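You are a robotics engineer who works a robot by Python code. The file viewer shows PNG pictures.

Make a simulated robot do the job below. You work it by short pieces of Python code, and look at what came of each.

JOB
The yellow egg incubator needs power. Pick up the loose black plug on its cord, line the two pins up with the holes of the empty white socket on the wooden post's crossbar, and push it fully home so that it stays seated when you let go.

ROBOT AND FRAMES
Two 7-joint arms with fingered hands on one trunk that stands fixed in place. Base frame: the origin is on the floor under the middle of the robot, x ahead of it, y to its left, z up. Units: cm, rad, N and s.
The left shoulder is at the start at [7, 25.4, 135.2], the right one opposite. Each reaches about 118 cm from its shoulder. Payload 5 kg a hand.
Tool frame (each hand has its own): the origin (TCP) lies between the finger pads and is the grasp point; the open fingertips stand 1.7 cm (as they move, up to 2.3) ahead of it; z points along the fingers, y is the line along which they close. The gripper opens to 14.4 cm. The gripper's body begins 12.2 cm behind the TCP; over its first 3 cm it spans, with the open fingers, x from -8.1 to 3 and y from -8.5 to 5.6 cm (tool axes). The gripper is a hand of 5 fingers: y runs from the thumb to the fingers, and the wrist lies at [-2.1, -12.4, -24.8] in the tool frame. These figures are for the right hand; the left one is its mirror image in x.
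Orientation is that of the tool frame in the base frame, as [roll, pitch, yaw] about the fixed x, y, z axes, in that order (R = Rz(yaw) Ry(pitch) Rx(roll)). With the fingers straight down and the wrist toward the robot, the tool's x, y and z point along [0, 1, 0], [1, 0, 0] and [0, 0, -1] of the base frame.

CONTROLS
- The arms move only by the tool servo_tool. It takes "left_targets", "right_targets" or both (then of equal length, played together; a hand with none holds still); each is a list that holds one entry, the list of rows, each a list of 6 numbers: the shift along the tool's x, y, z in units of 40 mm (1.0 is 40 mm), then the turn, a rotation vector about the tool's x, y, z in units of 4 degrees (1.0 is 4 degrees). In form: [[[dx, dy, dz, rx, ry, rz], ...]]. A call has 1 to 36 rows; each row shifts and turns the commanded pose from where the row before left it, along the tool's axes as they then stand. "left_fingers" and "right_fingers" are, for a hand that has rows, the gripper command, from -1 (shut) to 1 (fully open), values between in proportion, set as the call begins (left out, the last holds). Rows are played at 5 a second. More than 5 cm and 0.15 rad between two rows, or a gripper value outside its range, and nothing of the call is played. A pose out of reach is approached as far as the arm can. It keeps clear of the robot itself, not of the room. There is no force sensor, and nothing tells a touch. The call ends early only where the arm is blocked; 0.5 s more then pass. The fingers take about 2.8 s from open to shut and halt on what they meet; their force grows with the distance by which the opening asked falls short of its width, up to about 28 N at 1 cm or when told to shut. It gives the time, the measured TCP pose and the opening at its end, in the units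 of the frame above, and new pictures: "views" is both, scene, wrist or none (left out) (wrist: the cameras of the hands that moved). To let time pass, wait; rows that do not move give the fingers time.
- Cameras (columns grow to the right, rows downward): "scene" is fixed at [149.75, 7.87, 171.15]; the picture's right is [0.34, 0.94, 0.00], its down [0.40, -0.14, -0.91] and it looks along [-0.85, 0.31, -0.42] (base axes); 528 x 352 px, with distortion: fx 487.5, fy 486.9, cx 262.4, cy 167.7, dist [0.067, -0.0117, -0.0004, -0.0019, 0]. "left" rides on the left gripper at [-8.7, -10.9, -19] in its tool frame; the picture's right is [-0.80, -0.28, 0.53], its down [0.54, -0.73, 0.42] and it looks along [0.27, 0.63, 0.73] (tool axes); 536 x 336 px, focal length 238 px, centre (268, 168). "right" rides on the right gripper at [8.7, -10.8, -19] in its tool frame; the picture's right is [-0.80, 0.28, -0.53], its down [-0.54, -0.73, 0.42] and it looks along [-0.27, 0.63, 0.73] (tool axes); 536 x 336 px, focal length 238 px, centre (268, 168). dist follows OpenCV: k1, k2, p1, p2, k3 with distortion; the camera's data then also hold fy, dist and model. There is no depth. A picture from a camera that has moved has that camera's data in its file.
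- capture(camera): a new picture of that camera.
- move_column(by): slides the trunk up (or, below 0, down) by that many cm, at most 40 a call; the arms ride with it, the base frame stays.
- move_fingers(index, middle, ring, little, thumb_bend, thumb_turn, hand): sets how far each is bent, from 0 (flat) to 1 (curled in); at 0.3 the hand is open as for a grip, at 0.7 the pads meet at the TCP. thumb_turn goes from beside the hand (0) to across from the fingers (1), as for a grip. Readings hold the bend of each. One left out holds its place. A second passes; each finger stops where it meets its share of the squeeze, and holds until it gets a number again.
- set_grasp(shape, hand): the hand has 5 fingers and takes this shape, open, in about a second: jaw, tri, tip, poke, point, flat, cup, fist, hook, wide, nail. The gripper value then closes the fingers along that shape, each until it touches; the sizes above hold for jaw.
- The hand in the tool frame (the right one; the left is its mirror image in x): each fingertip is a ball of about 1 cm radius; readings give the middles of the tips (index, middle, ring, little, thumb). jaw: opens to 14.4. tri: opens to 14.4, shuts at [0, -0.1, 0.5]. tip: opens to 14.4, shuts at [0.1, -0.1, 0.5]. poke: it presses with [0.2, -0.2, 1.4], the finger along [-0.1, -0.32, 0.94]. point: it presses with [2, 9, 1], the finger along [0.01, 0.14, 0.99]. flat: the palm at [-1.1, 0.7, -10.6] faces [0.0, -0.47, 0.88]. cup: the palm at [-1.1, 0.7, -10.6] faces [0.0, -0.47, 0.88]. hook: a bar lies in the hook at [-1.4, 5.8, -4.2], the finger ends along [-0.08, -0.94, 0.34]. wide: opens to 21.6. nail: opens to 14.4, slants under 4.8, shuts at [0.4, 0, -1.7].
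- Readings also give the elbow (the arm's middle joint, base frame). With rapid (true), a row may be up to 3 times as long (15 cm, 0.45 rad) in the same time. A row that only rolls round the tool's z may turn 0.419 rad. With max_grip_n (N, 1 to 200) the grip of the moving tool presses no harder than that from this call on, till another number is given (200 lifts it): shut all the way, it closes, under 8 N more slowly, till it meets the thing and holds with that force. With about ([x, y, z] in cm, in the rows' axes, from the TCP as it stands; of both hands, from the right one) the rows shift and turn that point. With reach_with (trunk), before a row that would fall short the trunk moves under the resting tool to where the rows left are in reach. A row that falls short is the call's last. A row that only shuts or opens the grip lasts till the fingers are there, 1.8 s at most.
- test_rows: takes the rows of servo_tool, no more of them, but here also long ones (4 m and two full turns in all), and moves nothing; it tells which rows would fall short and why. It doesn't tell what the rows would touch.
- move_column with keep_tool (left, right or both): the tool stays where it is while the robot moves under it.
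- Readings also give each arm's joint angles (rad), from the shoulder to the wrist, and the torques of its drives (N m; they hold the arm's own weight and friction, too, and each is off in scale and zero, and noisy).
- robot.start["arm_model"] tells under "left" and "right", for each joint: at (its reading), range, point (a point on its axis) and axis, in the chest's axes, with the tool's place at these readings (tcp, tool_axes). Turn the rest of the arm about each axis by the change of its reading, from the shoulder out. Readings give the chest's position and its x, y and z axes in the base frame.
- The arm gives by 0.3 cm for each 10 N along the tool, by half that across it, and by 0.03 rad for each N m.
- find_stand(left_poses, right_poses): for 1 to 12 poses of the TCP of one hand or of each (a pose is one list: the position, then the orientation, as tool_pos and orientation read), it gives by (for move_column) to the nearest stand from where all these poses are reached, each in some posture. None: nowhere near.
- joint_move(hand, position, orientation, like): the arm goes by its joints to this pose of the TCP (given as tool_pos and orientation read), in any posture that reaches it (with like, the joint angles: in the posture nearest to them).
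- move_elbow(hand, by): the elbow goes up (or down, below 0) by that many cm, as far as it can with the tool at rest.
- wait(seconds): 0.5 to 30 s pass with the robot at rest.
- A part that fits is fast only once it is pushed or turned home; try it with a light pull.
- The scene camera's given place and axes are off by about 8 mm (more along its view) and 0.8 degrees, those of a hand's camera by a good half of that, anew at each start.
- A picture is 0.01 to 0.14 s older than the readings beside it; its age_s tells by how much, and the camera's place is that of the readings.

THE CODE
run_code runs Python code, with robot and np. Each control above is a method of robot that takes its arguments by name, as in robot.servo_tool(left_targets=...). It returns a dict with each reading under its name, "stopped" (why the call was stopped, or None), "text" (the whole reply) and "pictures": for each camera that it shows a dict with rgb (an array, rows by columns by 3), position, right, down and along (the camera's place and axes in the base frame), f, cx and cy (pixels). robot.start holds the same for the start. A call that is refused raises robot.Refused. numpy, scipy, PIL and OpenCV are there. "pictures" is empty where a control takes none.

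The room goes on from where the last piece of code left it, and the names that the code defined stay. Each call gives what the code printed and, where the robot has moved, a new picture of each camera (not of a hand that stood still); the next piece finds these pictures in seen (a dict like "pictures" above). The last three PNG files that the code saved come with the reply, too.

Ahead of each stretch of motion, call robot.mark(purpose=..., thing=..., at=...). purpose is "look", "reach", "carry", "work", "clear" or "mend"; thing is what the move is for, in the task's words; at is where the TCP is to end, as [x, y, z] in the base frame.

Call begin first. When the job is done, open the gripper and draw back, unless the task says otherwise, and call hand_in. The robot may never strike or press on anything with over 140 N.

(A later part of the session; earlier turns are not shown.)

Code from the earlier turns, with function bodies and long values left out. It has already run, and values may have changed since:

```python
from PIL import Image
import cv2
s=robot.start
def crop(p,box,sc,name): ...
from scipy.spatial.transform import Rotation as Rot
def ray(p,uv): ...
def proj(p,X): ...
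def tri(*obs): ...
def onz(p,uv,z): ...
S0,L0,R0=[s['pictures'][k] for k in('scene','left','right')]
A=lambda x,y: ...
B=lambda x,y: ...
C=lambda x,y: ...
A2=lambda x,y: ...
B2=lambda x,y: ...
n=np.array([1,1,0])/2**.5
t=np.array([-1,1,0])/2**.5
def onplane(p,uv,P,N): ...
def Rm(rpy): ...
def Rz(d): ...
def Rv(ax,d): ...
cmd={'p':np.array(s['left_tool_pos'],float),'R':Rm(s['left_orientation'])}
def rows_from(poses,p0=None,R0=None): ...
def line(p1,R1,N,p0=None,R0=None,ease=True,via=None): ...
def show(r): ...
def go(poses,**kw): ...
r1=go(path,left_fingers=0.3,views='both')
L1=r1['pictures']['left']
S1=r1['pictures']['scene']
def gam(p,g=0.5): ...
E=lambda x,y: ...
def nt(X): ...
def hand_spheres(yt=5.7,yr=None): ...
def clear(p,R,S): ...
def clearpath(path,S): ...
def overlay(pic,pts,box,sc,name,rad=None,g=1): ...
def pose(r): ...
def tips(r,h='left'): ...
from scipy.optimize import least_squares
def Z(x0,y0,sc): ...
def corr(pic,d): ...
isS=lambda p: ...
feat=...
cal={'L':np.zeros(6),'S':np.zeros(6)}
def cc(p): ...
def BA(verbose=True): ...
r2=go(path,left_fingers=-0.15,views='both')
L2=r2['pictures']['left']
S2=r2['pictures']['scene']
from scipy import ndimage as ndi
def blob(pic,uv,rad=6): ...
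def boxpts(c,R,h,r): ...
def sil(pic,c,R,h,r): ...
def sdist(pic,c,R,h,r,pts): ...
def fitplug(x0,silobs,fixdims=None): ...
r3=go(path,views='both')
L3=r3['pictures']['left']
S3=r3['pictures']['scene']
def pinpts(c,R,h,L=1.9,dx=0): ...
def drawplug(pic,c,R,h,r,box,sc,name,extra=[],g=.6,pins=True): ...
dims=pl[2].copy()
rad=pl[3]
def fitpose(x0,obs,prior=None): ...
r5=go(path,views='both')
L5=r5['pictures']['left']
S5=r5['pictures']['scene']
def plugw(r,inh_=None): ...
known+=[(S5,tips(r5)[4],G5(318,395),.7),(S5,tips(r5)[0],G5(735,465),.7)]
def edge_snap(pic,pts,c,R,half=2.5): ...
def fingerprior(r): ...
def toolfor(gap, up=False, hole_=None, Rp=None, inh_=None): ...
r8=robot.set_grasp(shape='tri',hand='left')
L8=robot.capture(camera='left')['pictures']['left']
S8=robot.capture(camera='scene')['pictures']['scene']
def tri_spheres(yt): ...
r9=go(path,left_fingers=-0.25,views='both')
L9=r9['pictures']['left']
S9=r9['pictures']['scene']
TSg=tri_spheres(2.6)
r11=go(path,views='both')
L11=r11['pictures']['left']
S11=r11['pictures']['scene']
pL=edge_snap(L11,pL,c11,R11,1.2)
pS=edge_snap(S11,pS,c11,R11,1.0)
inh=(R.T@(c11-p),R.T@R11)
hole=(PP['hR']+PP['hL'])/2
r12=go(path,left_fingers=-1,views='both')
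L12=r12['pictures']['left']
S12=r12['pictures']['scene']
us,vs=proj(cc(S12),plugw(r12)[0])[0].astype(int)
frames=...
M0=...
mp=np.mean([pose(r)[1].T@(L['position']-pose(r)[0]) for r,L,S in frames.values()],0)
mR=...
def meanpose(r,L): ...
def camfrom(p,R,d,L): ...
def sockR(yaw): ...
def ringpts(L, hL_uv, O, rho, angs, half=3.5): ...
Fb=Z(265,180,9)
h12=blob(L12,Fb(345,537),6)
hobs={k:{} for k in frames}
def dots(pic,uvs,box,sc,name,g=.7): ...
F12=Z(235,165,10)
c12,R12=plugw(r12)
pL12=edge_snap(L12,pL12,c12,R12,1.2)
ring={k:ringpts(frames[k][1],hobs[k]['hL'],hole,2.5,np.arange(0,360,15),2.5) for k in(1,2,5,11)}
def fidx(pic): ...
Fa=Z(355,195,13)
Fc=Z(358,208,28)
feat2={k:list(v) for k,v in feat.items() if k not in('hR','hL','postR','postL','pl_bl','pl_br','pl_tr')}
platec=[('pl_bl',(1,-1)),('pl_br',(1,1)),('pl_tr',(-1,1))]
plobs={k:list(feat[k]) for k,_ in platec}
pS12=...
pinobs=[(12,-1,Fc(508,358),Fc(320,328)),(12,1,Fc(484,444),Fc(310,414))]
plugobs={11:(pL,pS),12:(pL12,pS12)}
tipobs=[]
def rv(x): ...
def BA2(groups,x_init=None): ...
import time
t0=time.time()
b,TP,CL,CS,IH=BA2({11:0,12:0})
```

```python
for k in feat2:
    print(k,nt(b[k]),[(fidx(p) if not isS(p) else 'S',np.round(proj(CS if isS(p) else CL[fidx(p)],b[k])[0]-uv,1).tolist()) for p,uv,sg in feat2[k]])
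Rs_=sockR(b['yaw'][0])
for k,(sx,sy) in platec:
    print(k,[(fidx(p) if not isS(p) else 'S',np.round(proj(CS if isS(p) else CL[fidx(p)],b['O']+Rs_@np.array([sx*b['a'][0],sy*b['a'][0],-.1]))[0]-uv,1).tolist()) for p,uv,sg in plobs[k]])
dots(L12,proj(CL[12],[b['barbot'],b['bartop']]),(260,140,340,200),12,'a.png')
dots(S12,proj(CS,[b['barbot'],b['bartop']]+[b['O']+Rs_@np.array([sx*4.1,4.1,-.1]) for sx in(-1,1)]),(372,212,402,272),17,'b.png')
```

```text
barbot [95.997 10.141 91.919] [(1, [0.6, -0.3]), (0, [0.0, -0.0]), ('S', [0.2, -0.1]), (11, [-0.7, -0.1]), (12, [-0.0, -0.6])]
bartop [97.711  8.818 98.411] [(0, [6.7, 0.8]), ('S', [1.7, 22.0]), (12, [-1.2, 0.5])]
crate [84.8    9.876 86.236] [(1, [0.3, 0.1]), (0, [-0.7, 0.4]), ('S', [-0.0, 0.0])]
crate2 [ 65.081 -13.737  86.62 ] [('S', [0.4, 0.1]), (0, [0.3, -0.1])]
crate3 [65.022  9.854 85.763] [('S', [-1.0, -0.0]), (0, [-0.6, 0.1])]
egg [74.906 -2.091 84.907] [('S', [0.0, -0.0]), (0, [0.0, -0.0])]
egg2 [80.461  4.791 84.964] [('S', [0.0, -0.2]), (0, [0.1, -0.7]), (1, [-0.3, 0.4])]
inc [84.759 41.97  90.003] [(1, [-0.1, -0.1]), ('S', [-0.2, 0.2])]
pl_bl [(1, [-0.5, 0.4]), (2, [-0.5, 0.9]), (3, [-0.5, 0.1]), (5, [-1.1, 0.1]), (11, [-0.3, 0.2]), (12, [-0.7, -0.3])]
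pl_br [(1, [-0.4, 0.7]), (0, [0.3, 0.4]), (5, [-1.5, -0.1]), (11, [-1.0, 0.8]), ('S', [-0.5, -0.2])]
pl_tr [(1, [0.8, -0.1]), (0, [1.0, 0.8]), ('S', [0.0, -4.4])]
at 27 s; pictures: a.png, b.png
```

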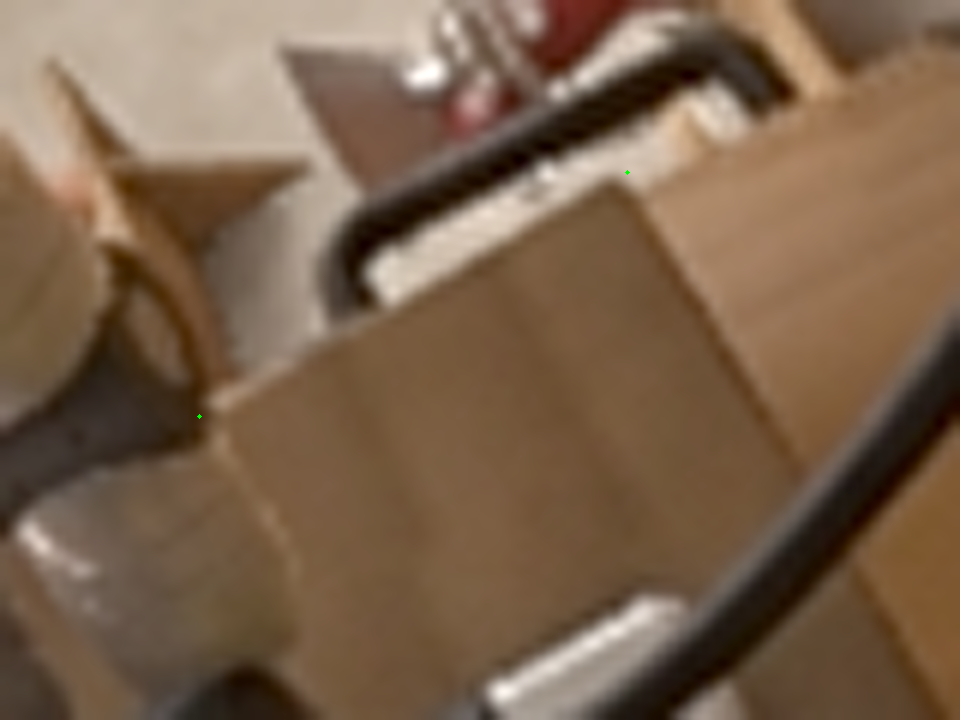

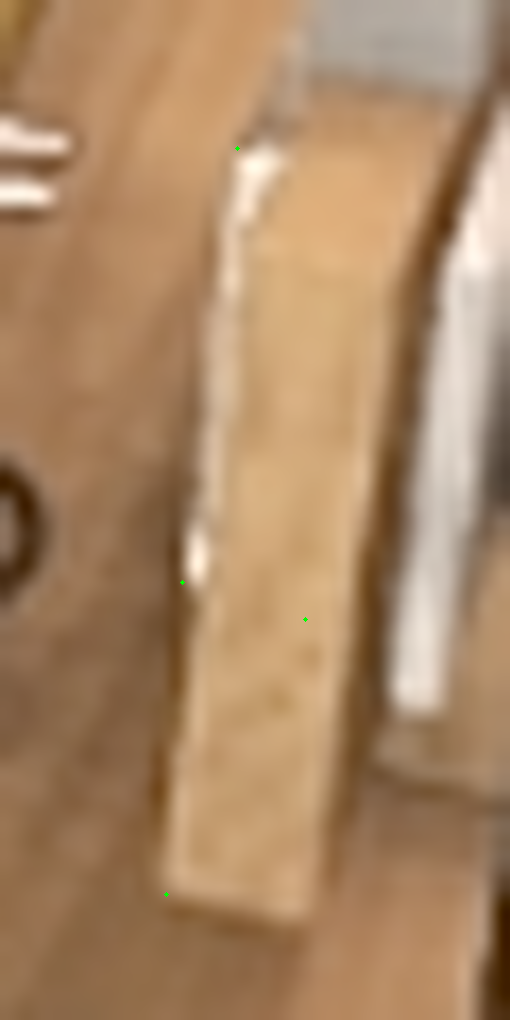

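```python
feat2['bartop']=feat2['bartop'][:2]
feat2['barbot'][-1]=(L12,Z(260,140,12)(616,174),.6)
plobs['pl_tr'][-1]=(S0,Z(372,212,17)(238,150),.8)
b0=dict(b);b0.pop('bartop')
b,TP,CL,CS,IH=BA2({11:0,12:0},b0)
print({k:b[k] for k in('L','S','O','yaw','rho','a','dims','pl','f12')},nt(b['O']),IH)
cal['L'],cal['S']=b['L'],b['S']
def drawraw(q,pic,c,R,box,sc,name,extra=[],g=.7):
    im=cv2.resize(gam(pic,g)[box[1]:box[3],box[0]:box[2]],None,fx=sc,fy=sc,interpolation=cv2.INTER_CUBIC)
    tf=lambda uv:((np.array(uv)-box[:2]+.5)*sc).astype(np.int32)
    cv2.polylines(im,[tf(sil(q,c,R,b['dims'],rad)[0])],True,(0,255,0),1)
    for sd in(-1,1):
        a_=tf(proj(q,[c+R@np.array([0,sd*.95,-b['dims'][2]-l]) for l in(0,b['pl'][0])]));cv2.polylines(im,[a_],False,(0,128,255),1)
    for X in extra: cv2.circle(im,tuple(int(z) for z in tf(proj(q,X)[0])),3,(255,0,0),-1)
    Image.fromarray(im).save(name)
def plugk(k,g): return TP[k][0]+TP[k][1]@IH[g][0],TP[k][1]@IH[g][1]
hs=lambda:[b['O']+sockR(b['yaw'][0])[:,1]*sd*.95 for sd in(-1,1)]
drawraw(CS,S12,*plugk(12,0),(355,205,395,235),25,'a.png',hs())
drawraw(CL[12],L12,*plugk(12,0),(245,185,335,265),12,'b.png',hs())
```

```text
{'prior': 0.63, 'frames': 0.43, 'tips': 0.47, 'feat': 0.5, 'plate': 0.62, 'holes': 0.24, 'ring': 0.28, 'silL': 0.76, 'silS': 0.43, 'fing': 0.27, 'pins': 0.31}
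pin tips rel. socket (down,-t,out | rot) [-0.422 -0.013  3.296 -3.822  1.278  1.061] +- [0.087 0.141 0.097 2.335 1.614 0.971]
{'L': array([-0.188,  0.041, -0.417, -0.368,  0.015, -0.096]), 'S': array([-0.087,  0.324,  0.305, -0.199,  0.609,  0.163]), 'O': array([52.871, 81.142, 97.922]), 'yaw': array([-0.128]), 'rho': array([2.455]), 'a': array([4.1]), 'dims': array([1.922, 1.694, 1.148]), 'pl': array([1.906]), 'f12': array([-0.006, -0.008,  0.036,  0.   ,  0.004, -0.004])} [94.762 19.991 97.922] {0: (array([0.127, 0.129, 1.052]), array([[-0.994,  0.033, -0.108],
       [ 0.031,  0.999,  0.018],
       [ 0.108,  0.014, -0.994]]))}
at 27 s; pictures: a.png, b.png
```

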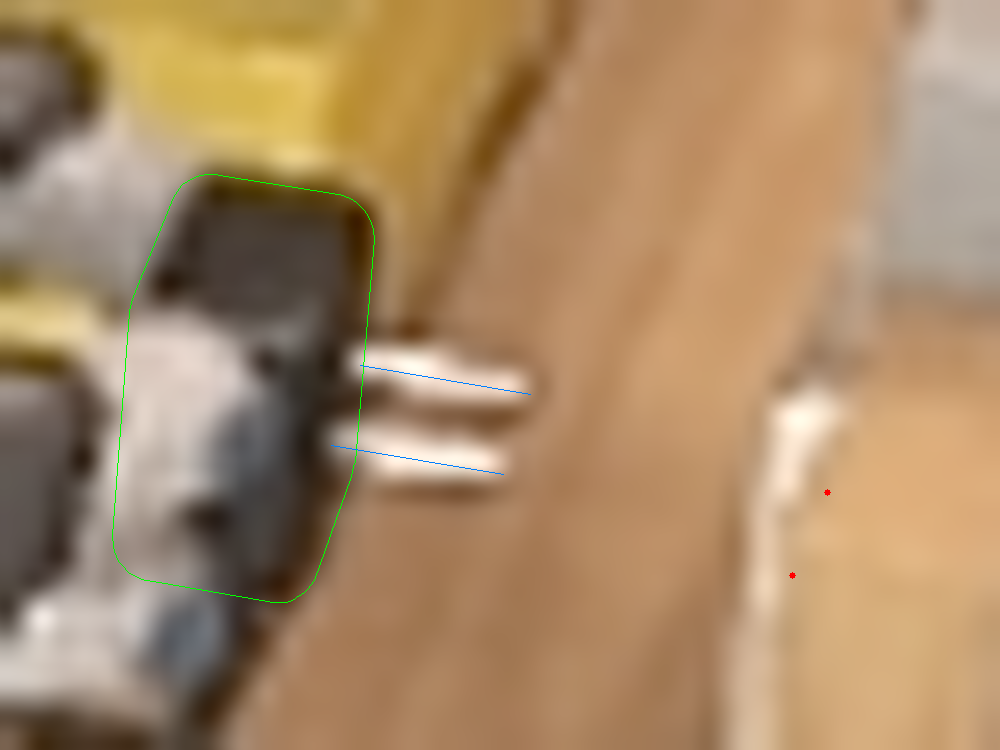

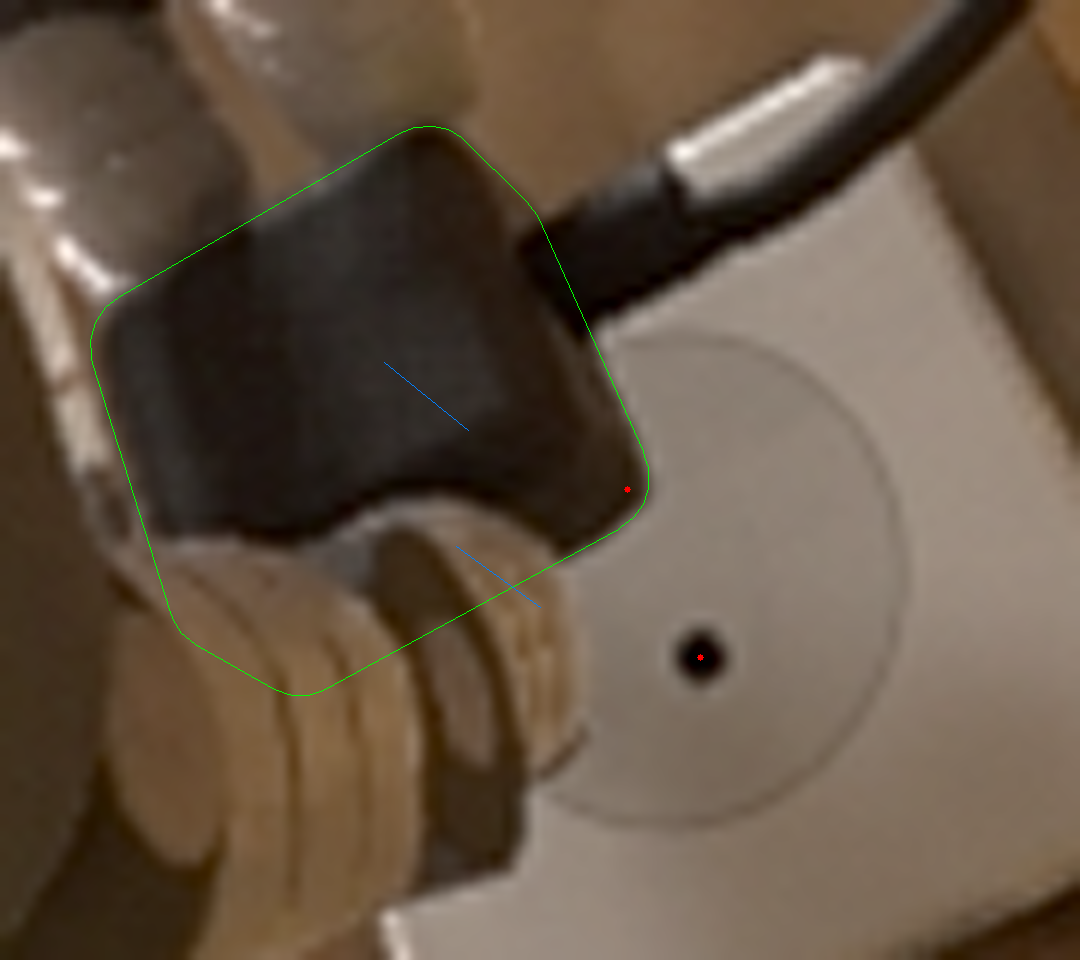

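```python
def target_for(k,g,tipgap,lat=(0,0)):
    # commanded pose that puts the pin tips tipgap in front of the holes, from the fitted state of frame k
    Rs_=sockR(b['yaw'][0]);c=b['O']+Rs_@np.array([lat[0],lat[1],tipgap+b['pl'][0]+b['dims'][2]])
    R=Rs_@IH[g][1].T;p=c-R@IH[g][0]
    return p+(cmdk[k][0]-TP[k][0]),(R@TP[k][1].T)@cmdk[k][1]
cmdk={12:(cmd['p'].copy(),cmd['R'].copy())}
pt,Rt=target_for(12,0,0.6);print(nt(pt-cmd['p']),np.degrees(Rot.from_matrix(Rt@cmd['R'].T).as_rotvec()),clear(pt,Rt,TSg))
robot.mark(purpose='carry',thing='loose black plug',at=[float(x) for x in pt])
r13=go(line(pt,Rt,5,via=pt-1.0*n),views='both')
L13=r13['pictures']['left'];S13=r13['pictures']['scene']
frames[13]=(r13,L13,S13);cmdk[13]=(cmd['p'].copy(),cmd['R'].copy())
TP[13]=meanpose(r13,L13);CL[13]=camfrom(*TP[13],b['L'],L13)
drawraw(CS,S13,*plugk(13,0),(360,208,400,238),25,'a.png',hs())
drawraw(CL[13],L13,*plugk(13,0),(245,185,335,265),12,'b.png',hs())
crop(S13,(366,211,396,233),32,'c.png')
```

```text
[ 2.696  0.256 -0.33 ] [-0.15   1.654 -3.822] {'incub': (5.6, 'wrist'), 'post': (6.2, 'thumb'), 'bar': (4.0, 'mid'), 'plate': (2.9, 'mid'), 'jbox': (5.6, 'mid'), 'table': (7.2, 'cam'), 'crate': (9.1, 'idx')}
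stopped None t 28.7 pos [49.47 77.86 97.93] err [-0.139 -0.102  0.216] rot err deg [-0.331 -0.22   0.198]
  left_opening 3.17
  left_bend [0.61, 0.62, 1.0, 1.0, 0.62, 1.0]
  left_fingertips [[-1.18, 2.55, 0.52], [1.17, 2.57, 0.46], [3.61, -0.68, -9.39], [5.16, -0.92, -10.0], [-0.11, -2.53, 0.36]]
  left_joint angles [-0.754, 0.579, 0.733, 1.937, -1.121, 0.232, 0.435]
  left_joint torques [-0.08, 24.12, 14.74, 13.16, 0.55, -1.45, 0.37]
  left_elbow [-17.13, 52.98, 105.79]
at 29 s; pictures: scene, left, a.png, b.png, c.png
```

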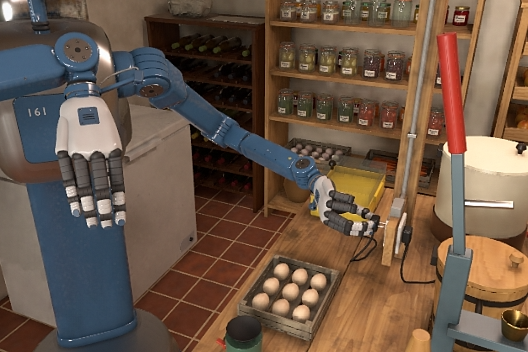

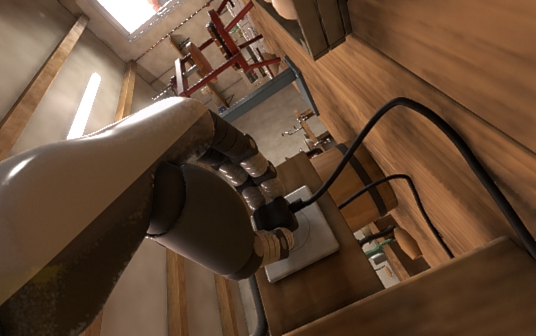

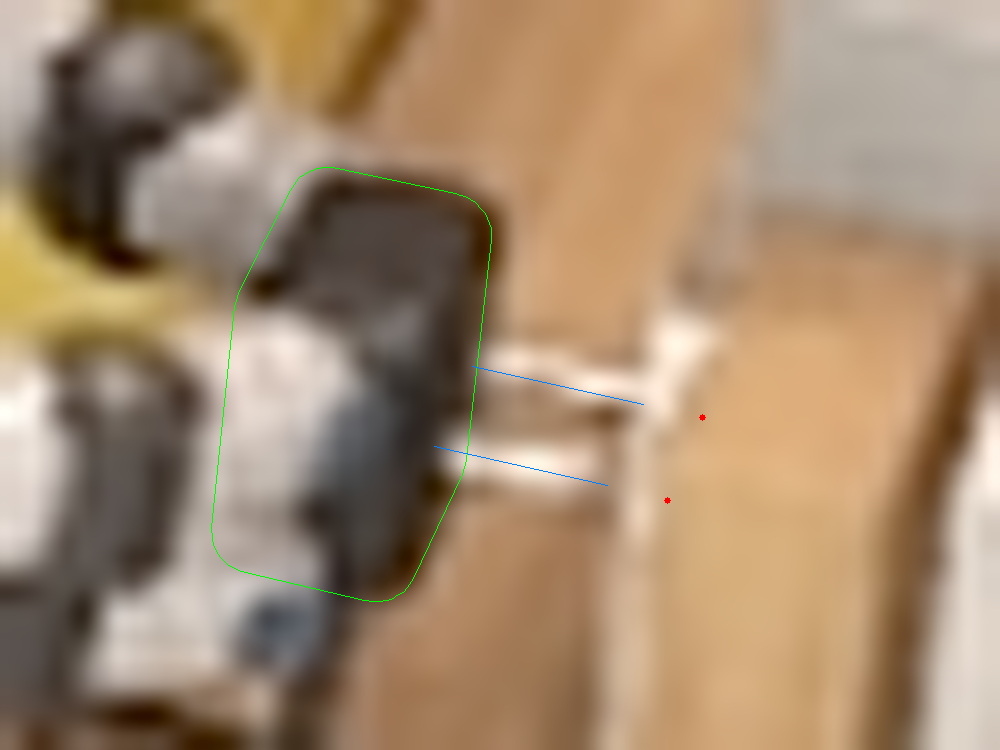

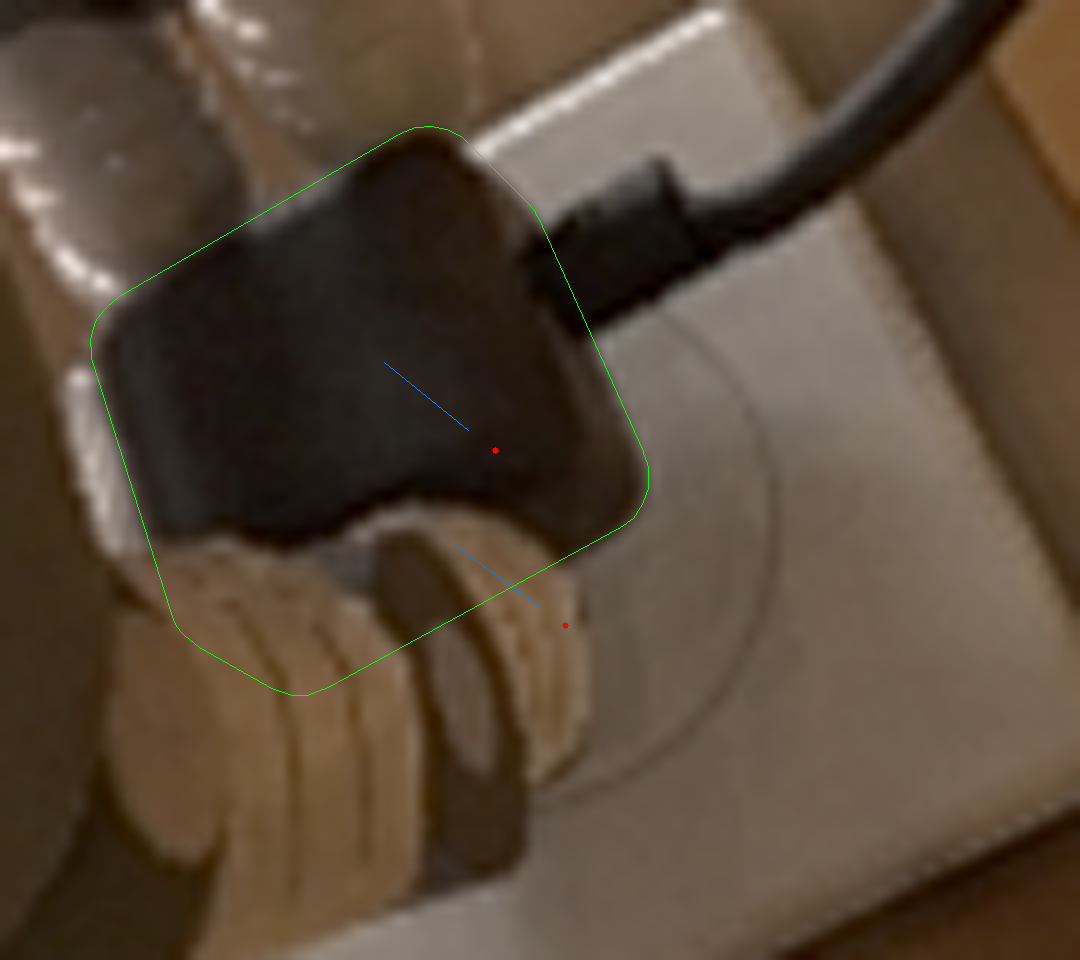

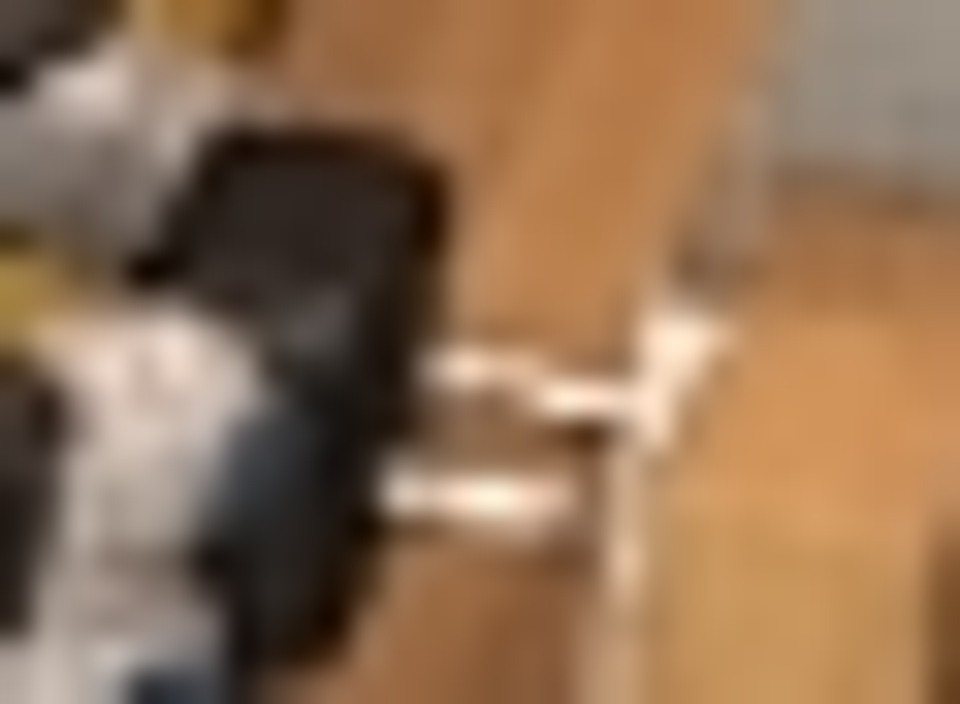

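```python
def ringpts2(k,angs,half=2.5):
    L=frames[k][1];q=CL[k];Rs_=sockR(b['yaw'][0]);O=b['O'];rho=b['rho'][0];g=L['rgb'].astype(float).mean(2);out=[]
    for a in np.radians(angs):
        e=Rs_[:,0]*np.cos(a)+Rs_[:,1]*np.sin(a);tn=-Rs_[:,0]*np.sin(a)+Rs_[:,1]*np.cos(a)
        u0=proj(q,O+rho*e)[0];tt=proj(q,O+rho*e+.01*tn)[0]-u0;tt/=np.linalg.norm(tt);nn=np.array([tt[1],-tt[0]]);ss=np.arange(-half,half+.01,.05)
        pr=np.mean([ndi.map_coordinates(g,[u0[1]+ss*nn[1]+j*tt[1],u0[0]+ss*nn[0]+j*tt[0]],order=3) for j in(-1,-.5,0,.5,1)],0)
        d2=ndi.gaussian_filter1d(pr,12,order=2,mode='nearest');out.append(u0+nn*ss[np.argmax(d2[15:-15])+15])
    return np.array(out)
ring[13]=ringpts2(13,np.arange(-105,10,6))
Fq=Z(245,185,12)
base_pts=[Fq(*q) for q in [(125,295),(160,275),(200,250),(290,200),(330,180),(380,148),(420,125),(470,148),(495,172),(515,192),(600,360),(615,390),(630,420),(648,470),(640,510),(600,545),(97,345),(108,420),(125,470),(138,510)]]
e11=np.array(edge_snap(L11,base_pts,*plugk(11,0),1.5));e12=np.array(edge_snap(L12,base_pts,*plugk(12,0),1.5));e13=np.array(edge_snap(L13,base_pts,*plugk(13,0),1.5))
for k,e in((11,e11),(12,e12),(13,e13)):print(k,np.round(sdist(CL[k],*plugk(k,0),b['dims'],rad,e),1))
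dots(L13,list(ring[13])+list(e13),(245,185,345,265),11,'a.png')
dots(L13,proj(CL[13],[b['barbot']]+[b['O']+sockR(b['yaw'][0])@np.array([sx*4.1,sy*4.1,-.1]) for sx in(-1,1) for sy in(-1,1)]),(245,140,355,290),7,'b.png')
```

```text
11 [ 0.2  0.4  0.4  0.4  0.5  0.4  0.1  0.   0.2  0.3  0.1  0.1  1.3 -0.2 -0.4 -0.  -0.1  0.1  0.3  0.3]
12 [ 0.3 -0.7  0.2 -1.1 -1.2 -0.3 -0.1 -0.1  0.   0.3  0.  -0.  -0.  -0.2 -0.   0.2  1.   1.1 -0.5 -0.7]
13 [-0.3 -0.7 -0.1 -1.2 -1.2 -0.  -0.4 -0.8 -0.4 -0.1 -0.2 -0.1 -0.3 -0.3 -0.1  0.5 -0.7  0.2  0.4  0.3]
at 29 s; pictures: a.png, b.png
```

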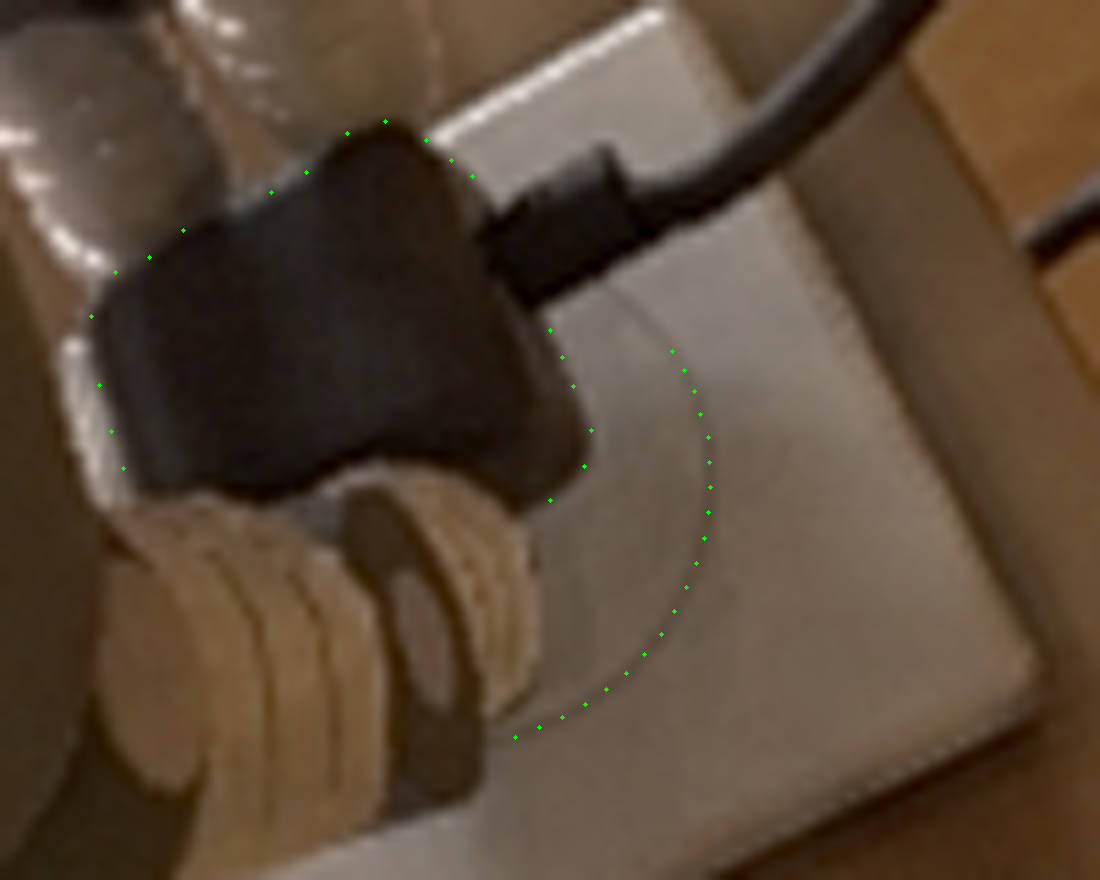

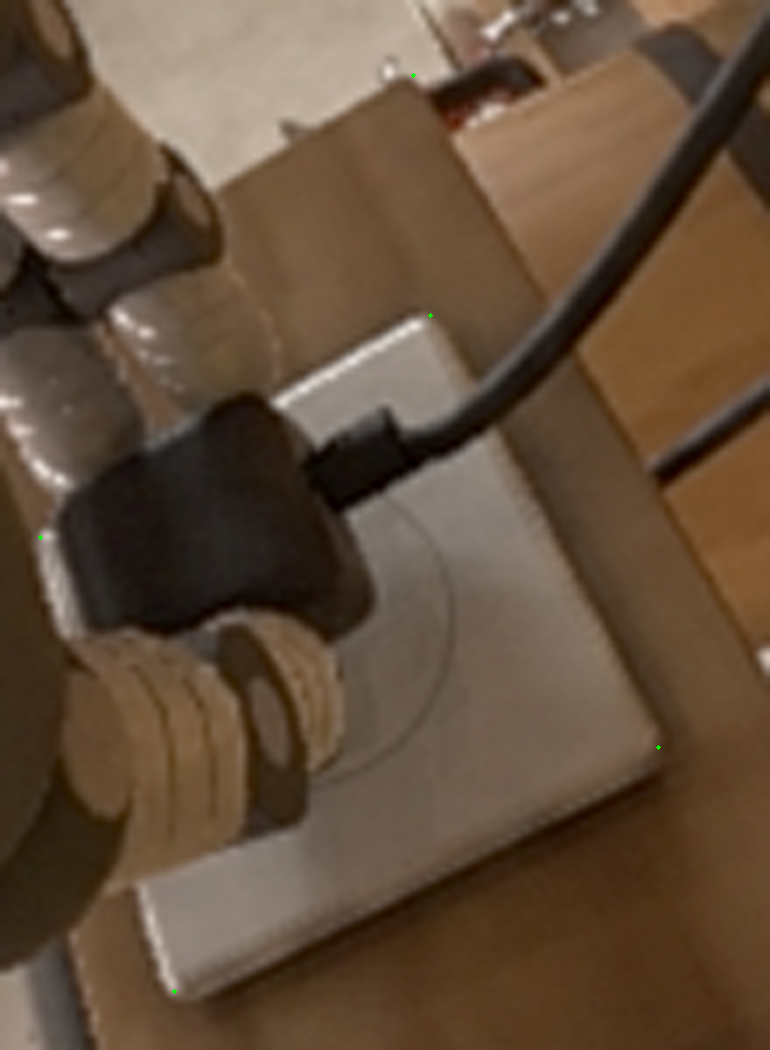

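```python
Fd=Z(366,211,32);Fe=Z(360,208,25)
pinobs+=[(13,1,Fd(580,520),Fd(400,490)),(13,-1,None,Fd(450,378)),(13,-1,None,Fd(600,410))]
good=[0,5,6,7,8,9,10,11,12,13,14,15,17,18,19]
pS13=[Fe(*q) for q in [(340,172),(400,180),(460,198),(497,235),(487,300),(290,205),(260,270),(445,520),(415,580)]]
plugobs={11:(np.delete(e11,12,0),pS),12:(e12[[0,2,5,6,7,8,9,10,11,12,13,14,15]],pS12),13:(e13[good],pS13)}
feat2['barbot'].append((L13,Z(245,140,7)(408,78),.6))
b,TP,CL,CS,IH=BA2({11:0,12:0,13:0},b)
print({k:b[k] for k in('L','S','O','yaw','rho','a','dims','pl','f13')},nt(b['O']),IH)
drawraw(CS,S13,*plugk(13,0),(360,208,400,238),25,'a.png',hs())
```

```text
{'prior': 0.64, 'frames': 0.42, 'tips': 0.47, 'feat': 0.51, 'plate': 0.62, 'holes': 0.24, 'ring': 0.27, 'silL': 0.48, 'silS': 0.37, 'fing': 0.58, 'pins': 0.43}
pin tips rel. socket (down,-t,out | rot) [ 0.058 -0.039  0.688 -0.066 -0.414 -0.091] +- [0.075 0.119 0.097 1.91  1.315 0.795]
{'L': array([-0.186,  0.047, -0.413, -0.367,  0.017, -0.114]), 'S': array([-0.114,  0.37 ,  0.359, -0.174,  0.619,  0.187]), 'O': array([52.858, 81.137, 97.931]), 'yaw': array([-0.123]), 'rho': array([2.454]), 'a': array([4.098]), 'dims': array([1.923, 1.699, 1.154]), 'pl': array([1.883]), 'f13': array([ 0.007, -0.002, -0.022,  0.003,  0.009, -0.002])} [94.749 19.996 97.931] {0: (array([0.133, 0.108, 1.025]), array([[-0.995,  0.025, -0.098],
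       [ 0.023,  1.   ,  0.02 ],
       [ 0.098,  0.018, -0.995]]))}
at 29 s; pictures: a.png
```

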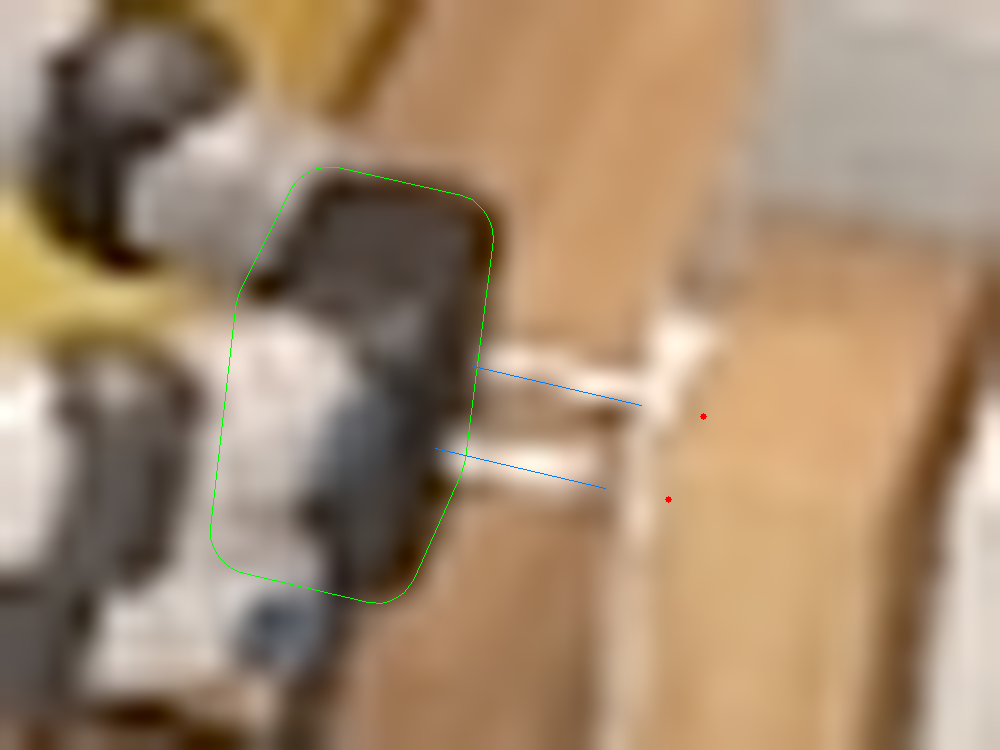

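```python
pt,Rt=target_for(13,0,-0.45)
print(nt(pt-cmd['p']))
robot.mark(purpose='work',thing='black plug into the white socket',at=[float(x) for x in target_for(13,0,-1.9)[0]])
r14=go(line(pt,cmd['R'],5),views='both')
def addframe(k,r):
    L=r['pictures']['left'];S=r['pictures']['scene']
    frames[k]=(r,L,S);cmdk[k]=(cmd['p'].copy(),cmd['R'].copy())
    TP[k]=meanpose(r,L);CL[k]=camfrom(*TP[k],b['L'],L)
    c,R=plugk(k,0);Rs_=sockR(b['yaw'][0])
    print('tips by kinematics',Rs_.T@(c-R[:,2]*(b['dims'][2]+b['pl'][0])-b['O']))
    drawraw(CS,S,c,R,(360,208,400,238),25,'a.png',hs())
    drawraw(CL[k],L,c,R,(245,185,335,265),12,'b.png',hs()+[b['O']+b['rho'][0]*(Rs_[:,0]*np.cos(a)+Rs_[:,1]*np.sin(a)) for a in np.radians(np.arange(-110,30,20))])
    e=np.array(edge_snap(L,base_pts,c,R,2.5));print(np.round(sdist(CL[k],c,R,b['dims'],rad,e),1))
addframe(14,r14)
```

```text
[ 1.138 -0.037  0.028]
stopped None t 29.8 pos [50.18 78.71 98.06] err [-0.26  -0.031  0.317] rot err deg [-0.28  -0.058  0.192]
  left_opening 3.17
  left_bend [0.61, 0.62, 1.0, 1.0, 0.62, 1.0]
  left_fingertips [[-1.18, 2.55, 0.52], [1.17, 2.57, 0.46], [3.61, -0.68, -9.39], [5.16, -0.92, -10.0], [-0.11, -2.53, 0.36]]
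  left_joint angles [-0.738, 0.597, 0.728, 1.916, -1.117, 0.234, 0.436]
  left_joint torques [0.76, 25.72, 15.03, 12.19, 0.54, -1.58, 0.44]
  left_elbow [-16.42, 53.46, 105.72]
tips by kinematics [-0.048 -0.071 -0.424]
[-0.5 -1.  -0.2 -1.4 -1.4 -0.2 -0.5 -0.5 -0.3 -0.1  0.1  0.1 -0.4 -0.4 -0.3  0.4 -0.5  0.   0.2  0.2]
at 30 s; pictures: scene, left, a.png, b.png
```

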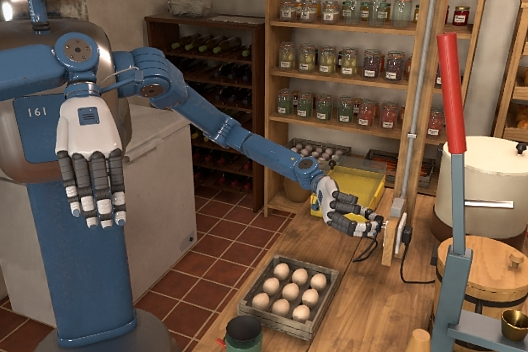

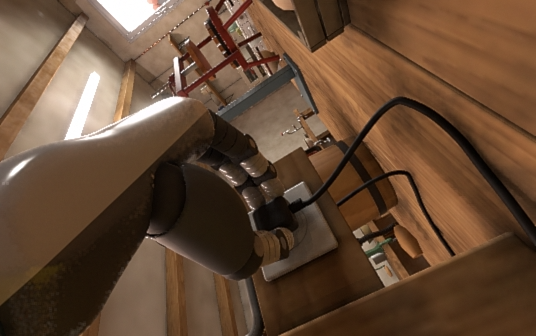

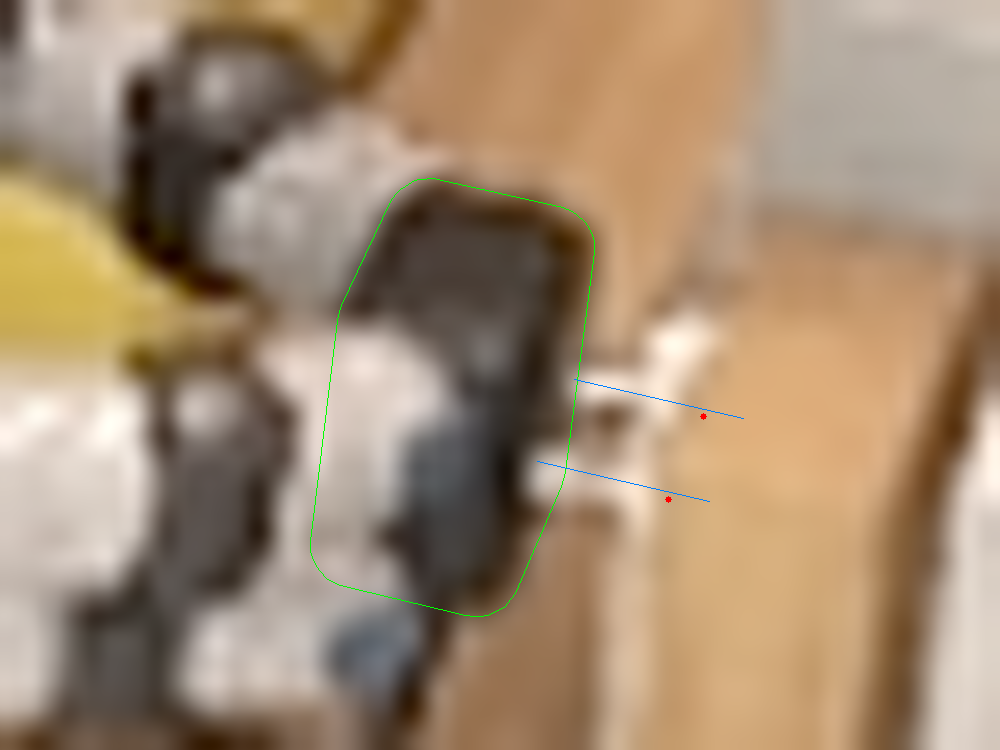

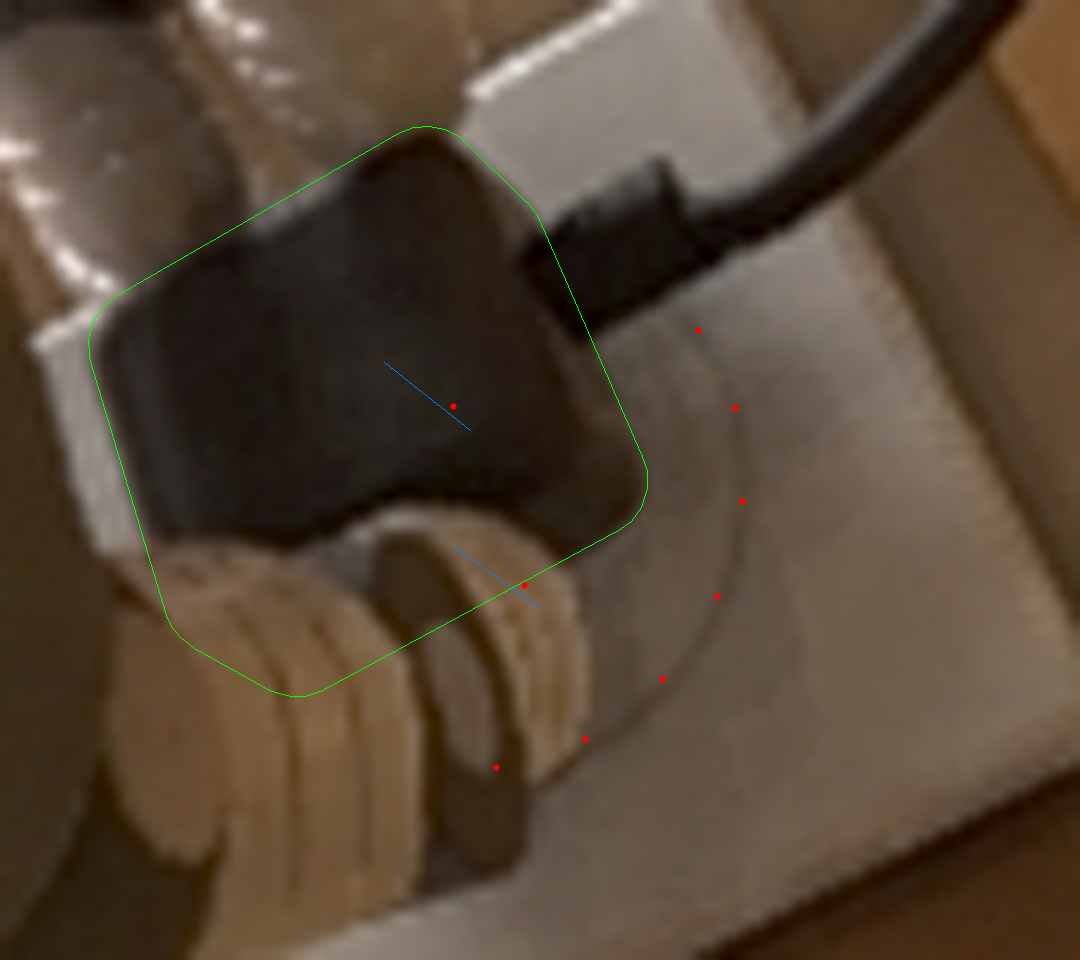

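```python
ax=-sockR(b['yaw'][0])[:,2]
r15=go(line(cmd['p']+ax*1.9,cmd['R'],7),views='both')
addframe(15,r15)
```

```text
stopped None t 31.4 pos [50.93 79.34 97.93] err [-0.856 -0.741  0.187] rot err deg [-0.203 -0.08   0.131]
  left_opening 3.3
  left_bend [0.62, 0.62, 1.0, 1.0, 0.62, 1.0]
  left_fingertips [[-1.18, 2.55, 0.52], [1.3, 2.52, 0.4], [3.61, -0.68, -9.39], [5.16, -0.92, -10.0], [-0.11, -2.53, 0.36]]
  left_joint angles [-0.716, 0.616, 0.719, 1.885, -1.112, 0.241, 0.435]
  left_joint torques [7.18, 31.45, 21.83, 10.07, 0.19, -3.98, -0.07]
  left_elbow [-15.08, 54.24, 105.78]
tips by kinematics [ 0.026 -0.011 -1.498]
[-0.3 -0.2 -0.1 -1.  -0.7  0.2 -0.1 -0.6 -0.4 -0.3 -2.5 -0.   1.8 -0.9 -0.5 -0.1  0.2  0.7  0.5  0.4]
at 31 s; pictures: scene, left, a.png, b.png
```

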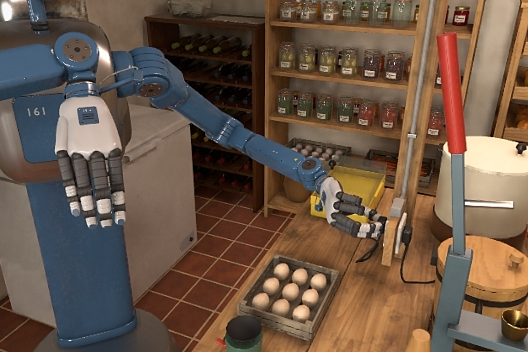

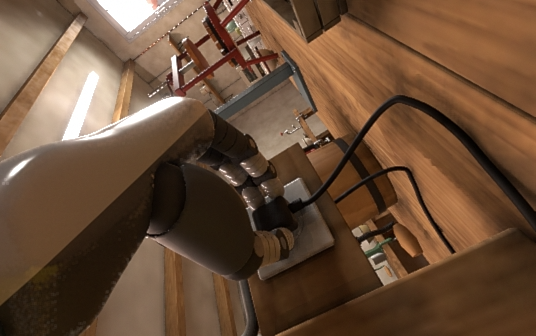

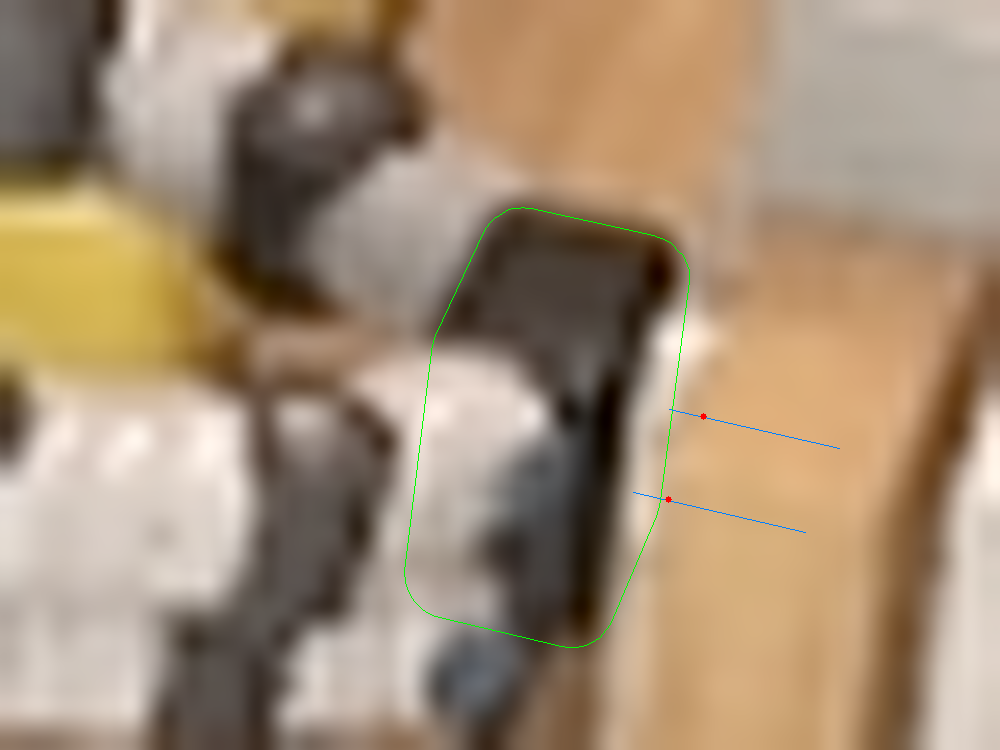

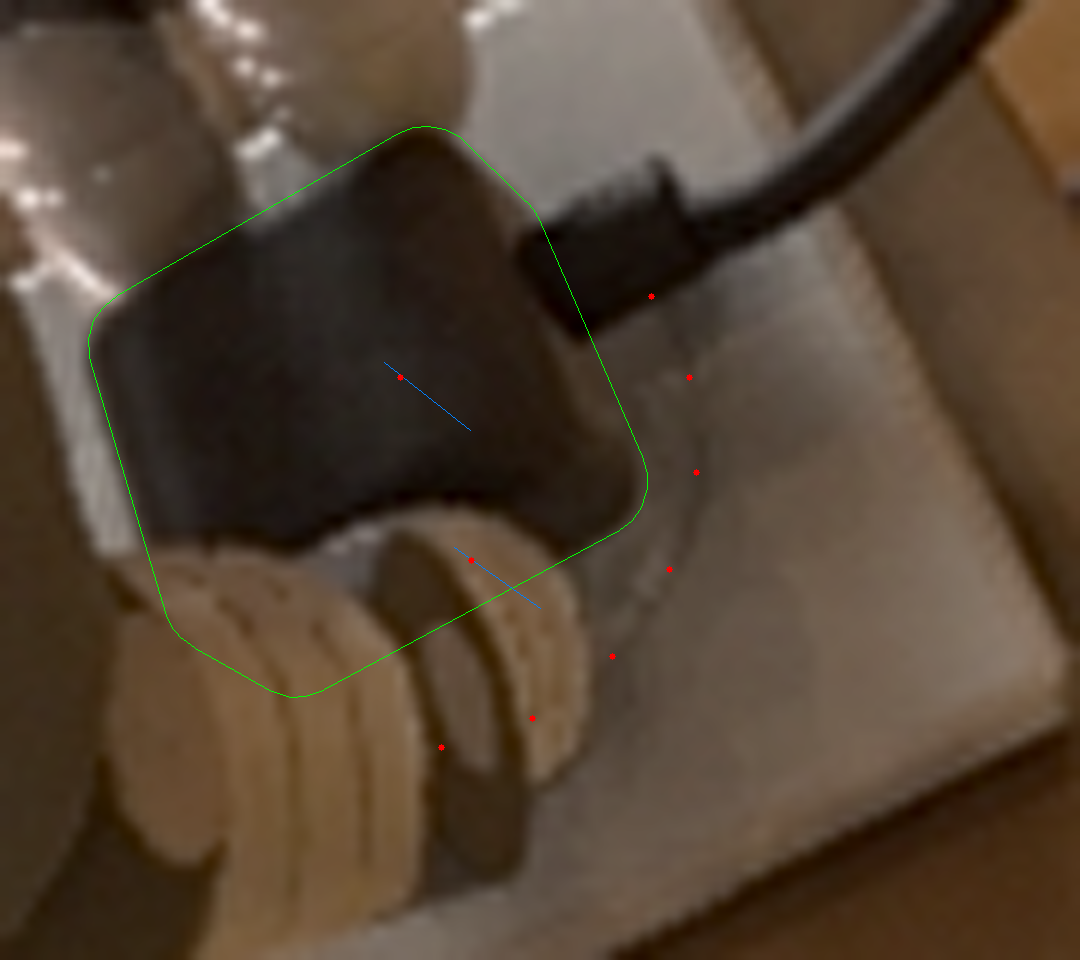

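```python
r16=go(line(cmd['p']+ax*0.7,cmd['R'],4),views='both')
addframe(16,r16)
```

```text
stopped None t 32.3 pos [51.33 79.7  97.95] err [-0.952 -0.875  0.207] rot err deg [-0.044 -0.123 -0.048]
  left_opening 3.34
  left_bend [0.61, 0.62, 1.0, 1.0, 0.61, 1.0]
  left_fingertips [[-1.18, 2.55, 0.52], [1.3, 2.52, 0.4], [3.61, -0.68, -9.39], [5.16, -0.92, -10.0], [-0.1, -2.44, 0.26]]
  left_joint angles [-0.705, 0.621, 0.717, 1.873, -1.11, 0.248, 0.429]
  left_joint torques [9.25, 34.3, 21.29, 9.68, 0.43, -4.63, -0.31]
  left_elbow [-14.6, 54.52, 105.56]
tips by kinematics [-0.01   0.023 -1.957]
[ 0.3  0.   0.4 -0.7 -0.7  0.4  0.4 -0.5 -0.5 -0.4 -2.5 -2.4 -1.6 -0.9 -0.8 -0.4  0.4  0.8  0.8  0.8]
at 32 s; pictures: scene, left, a.png, b.png
```

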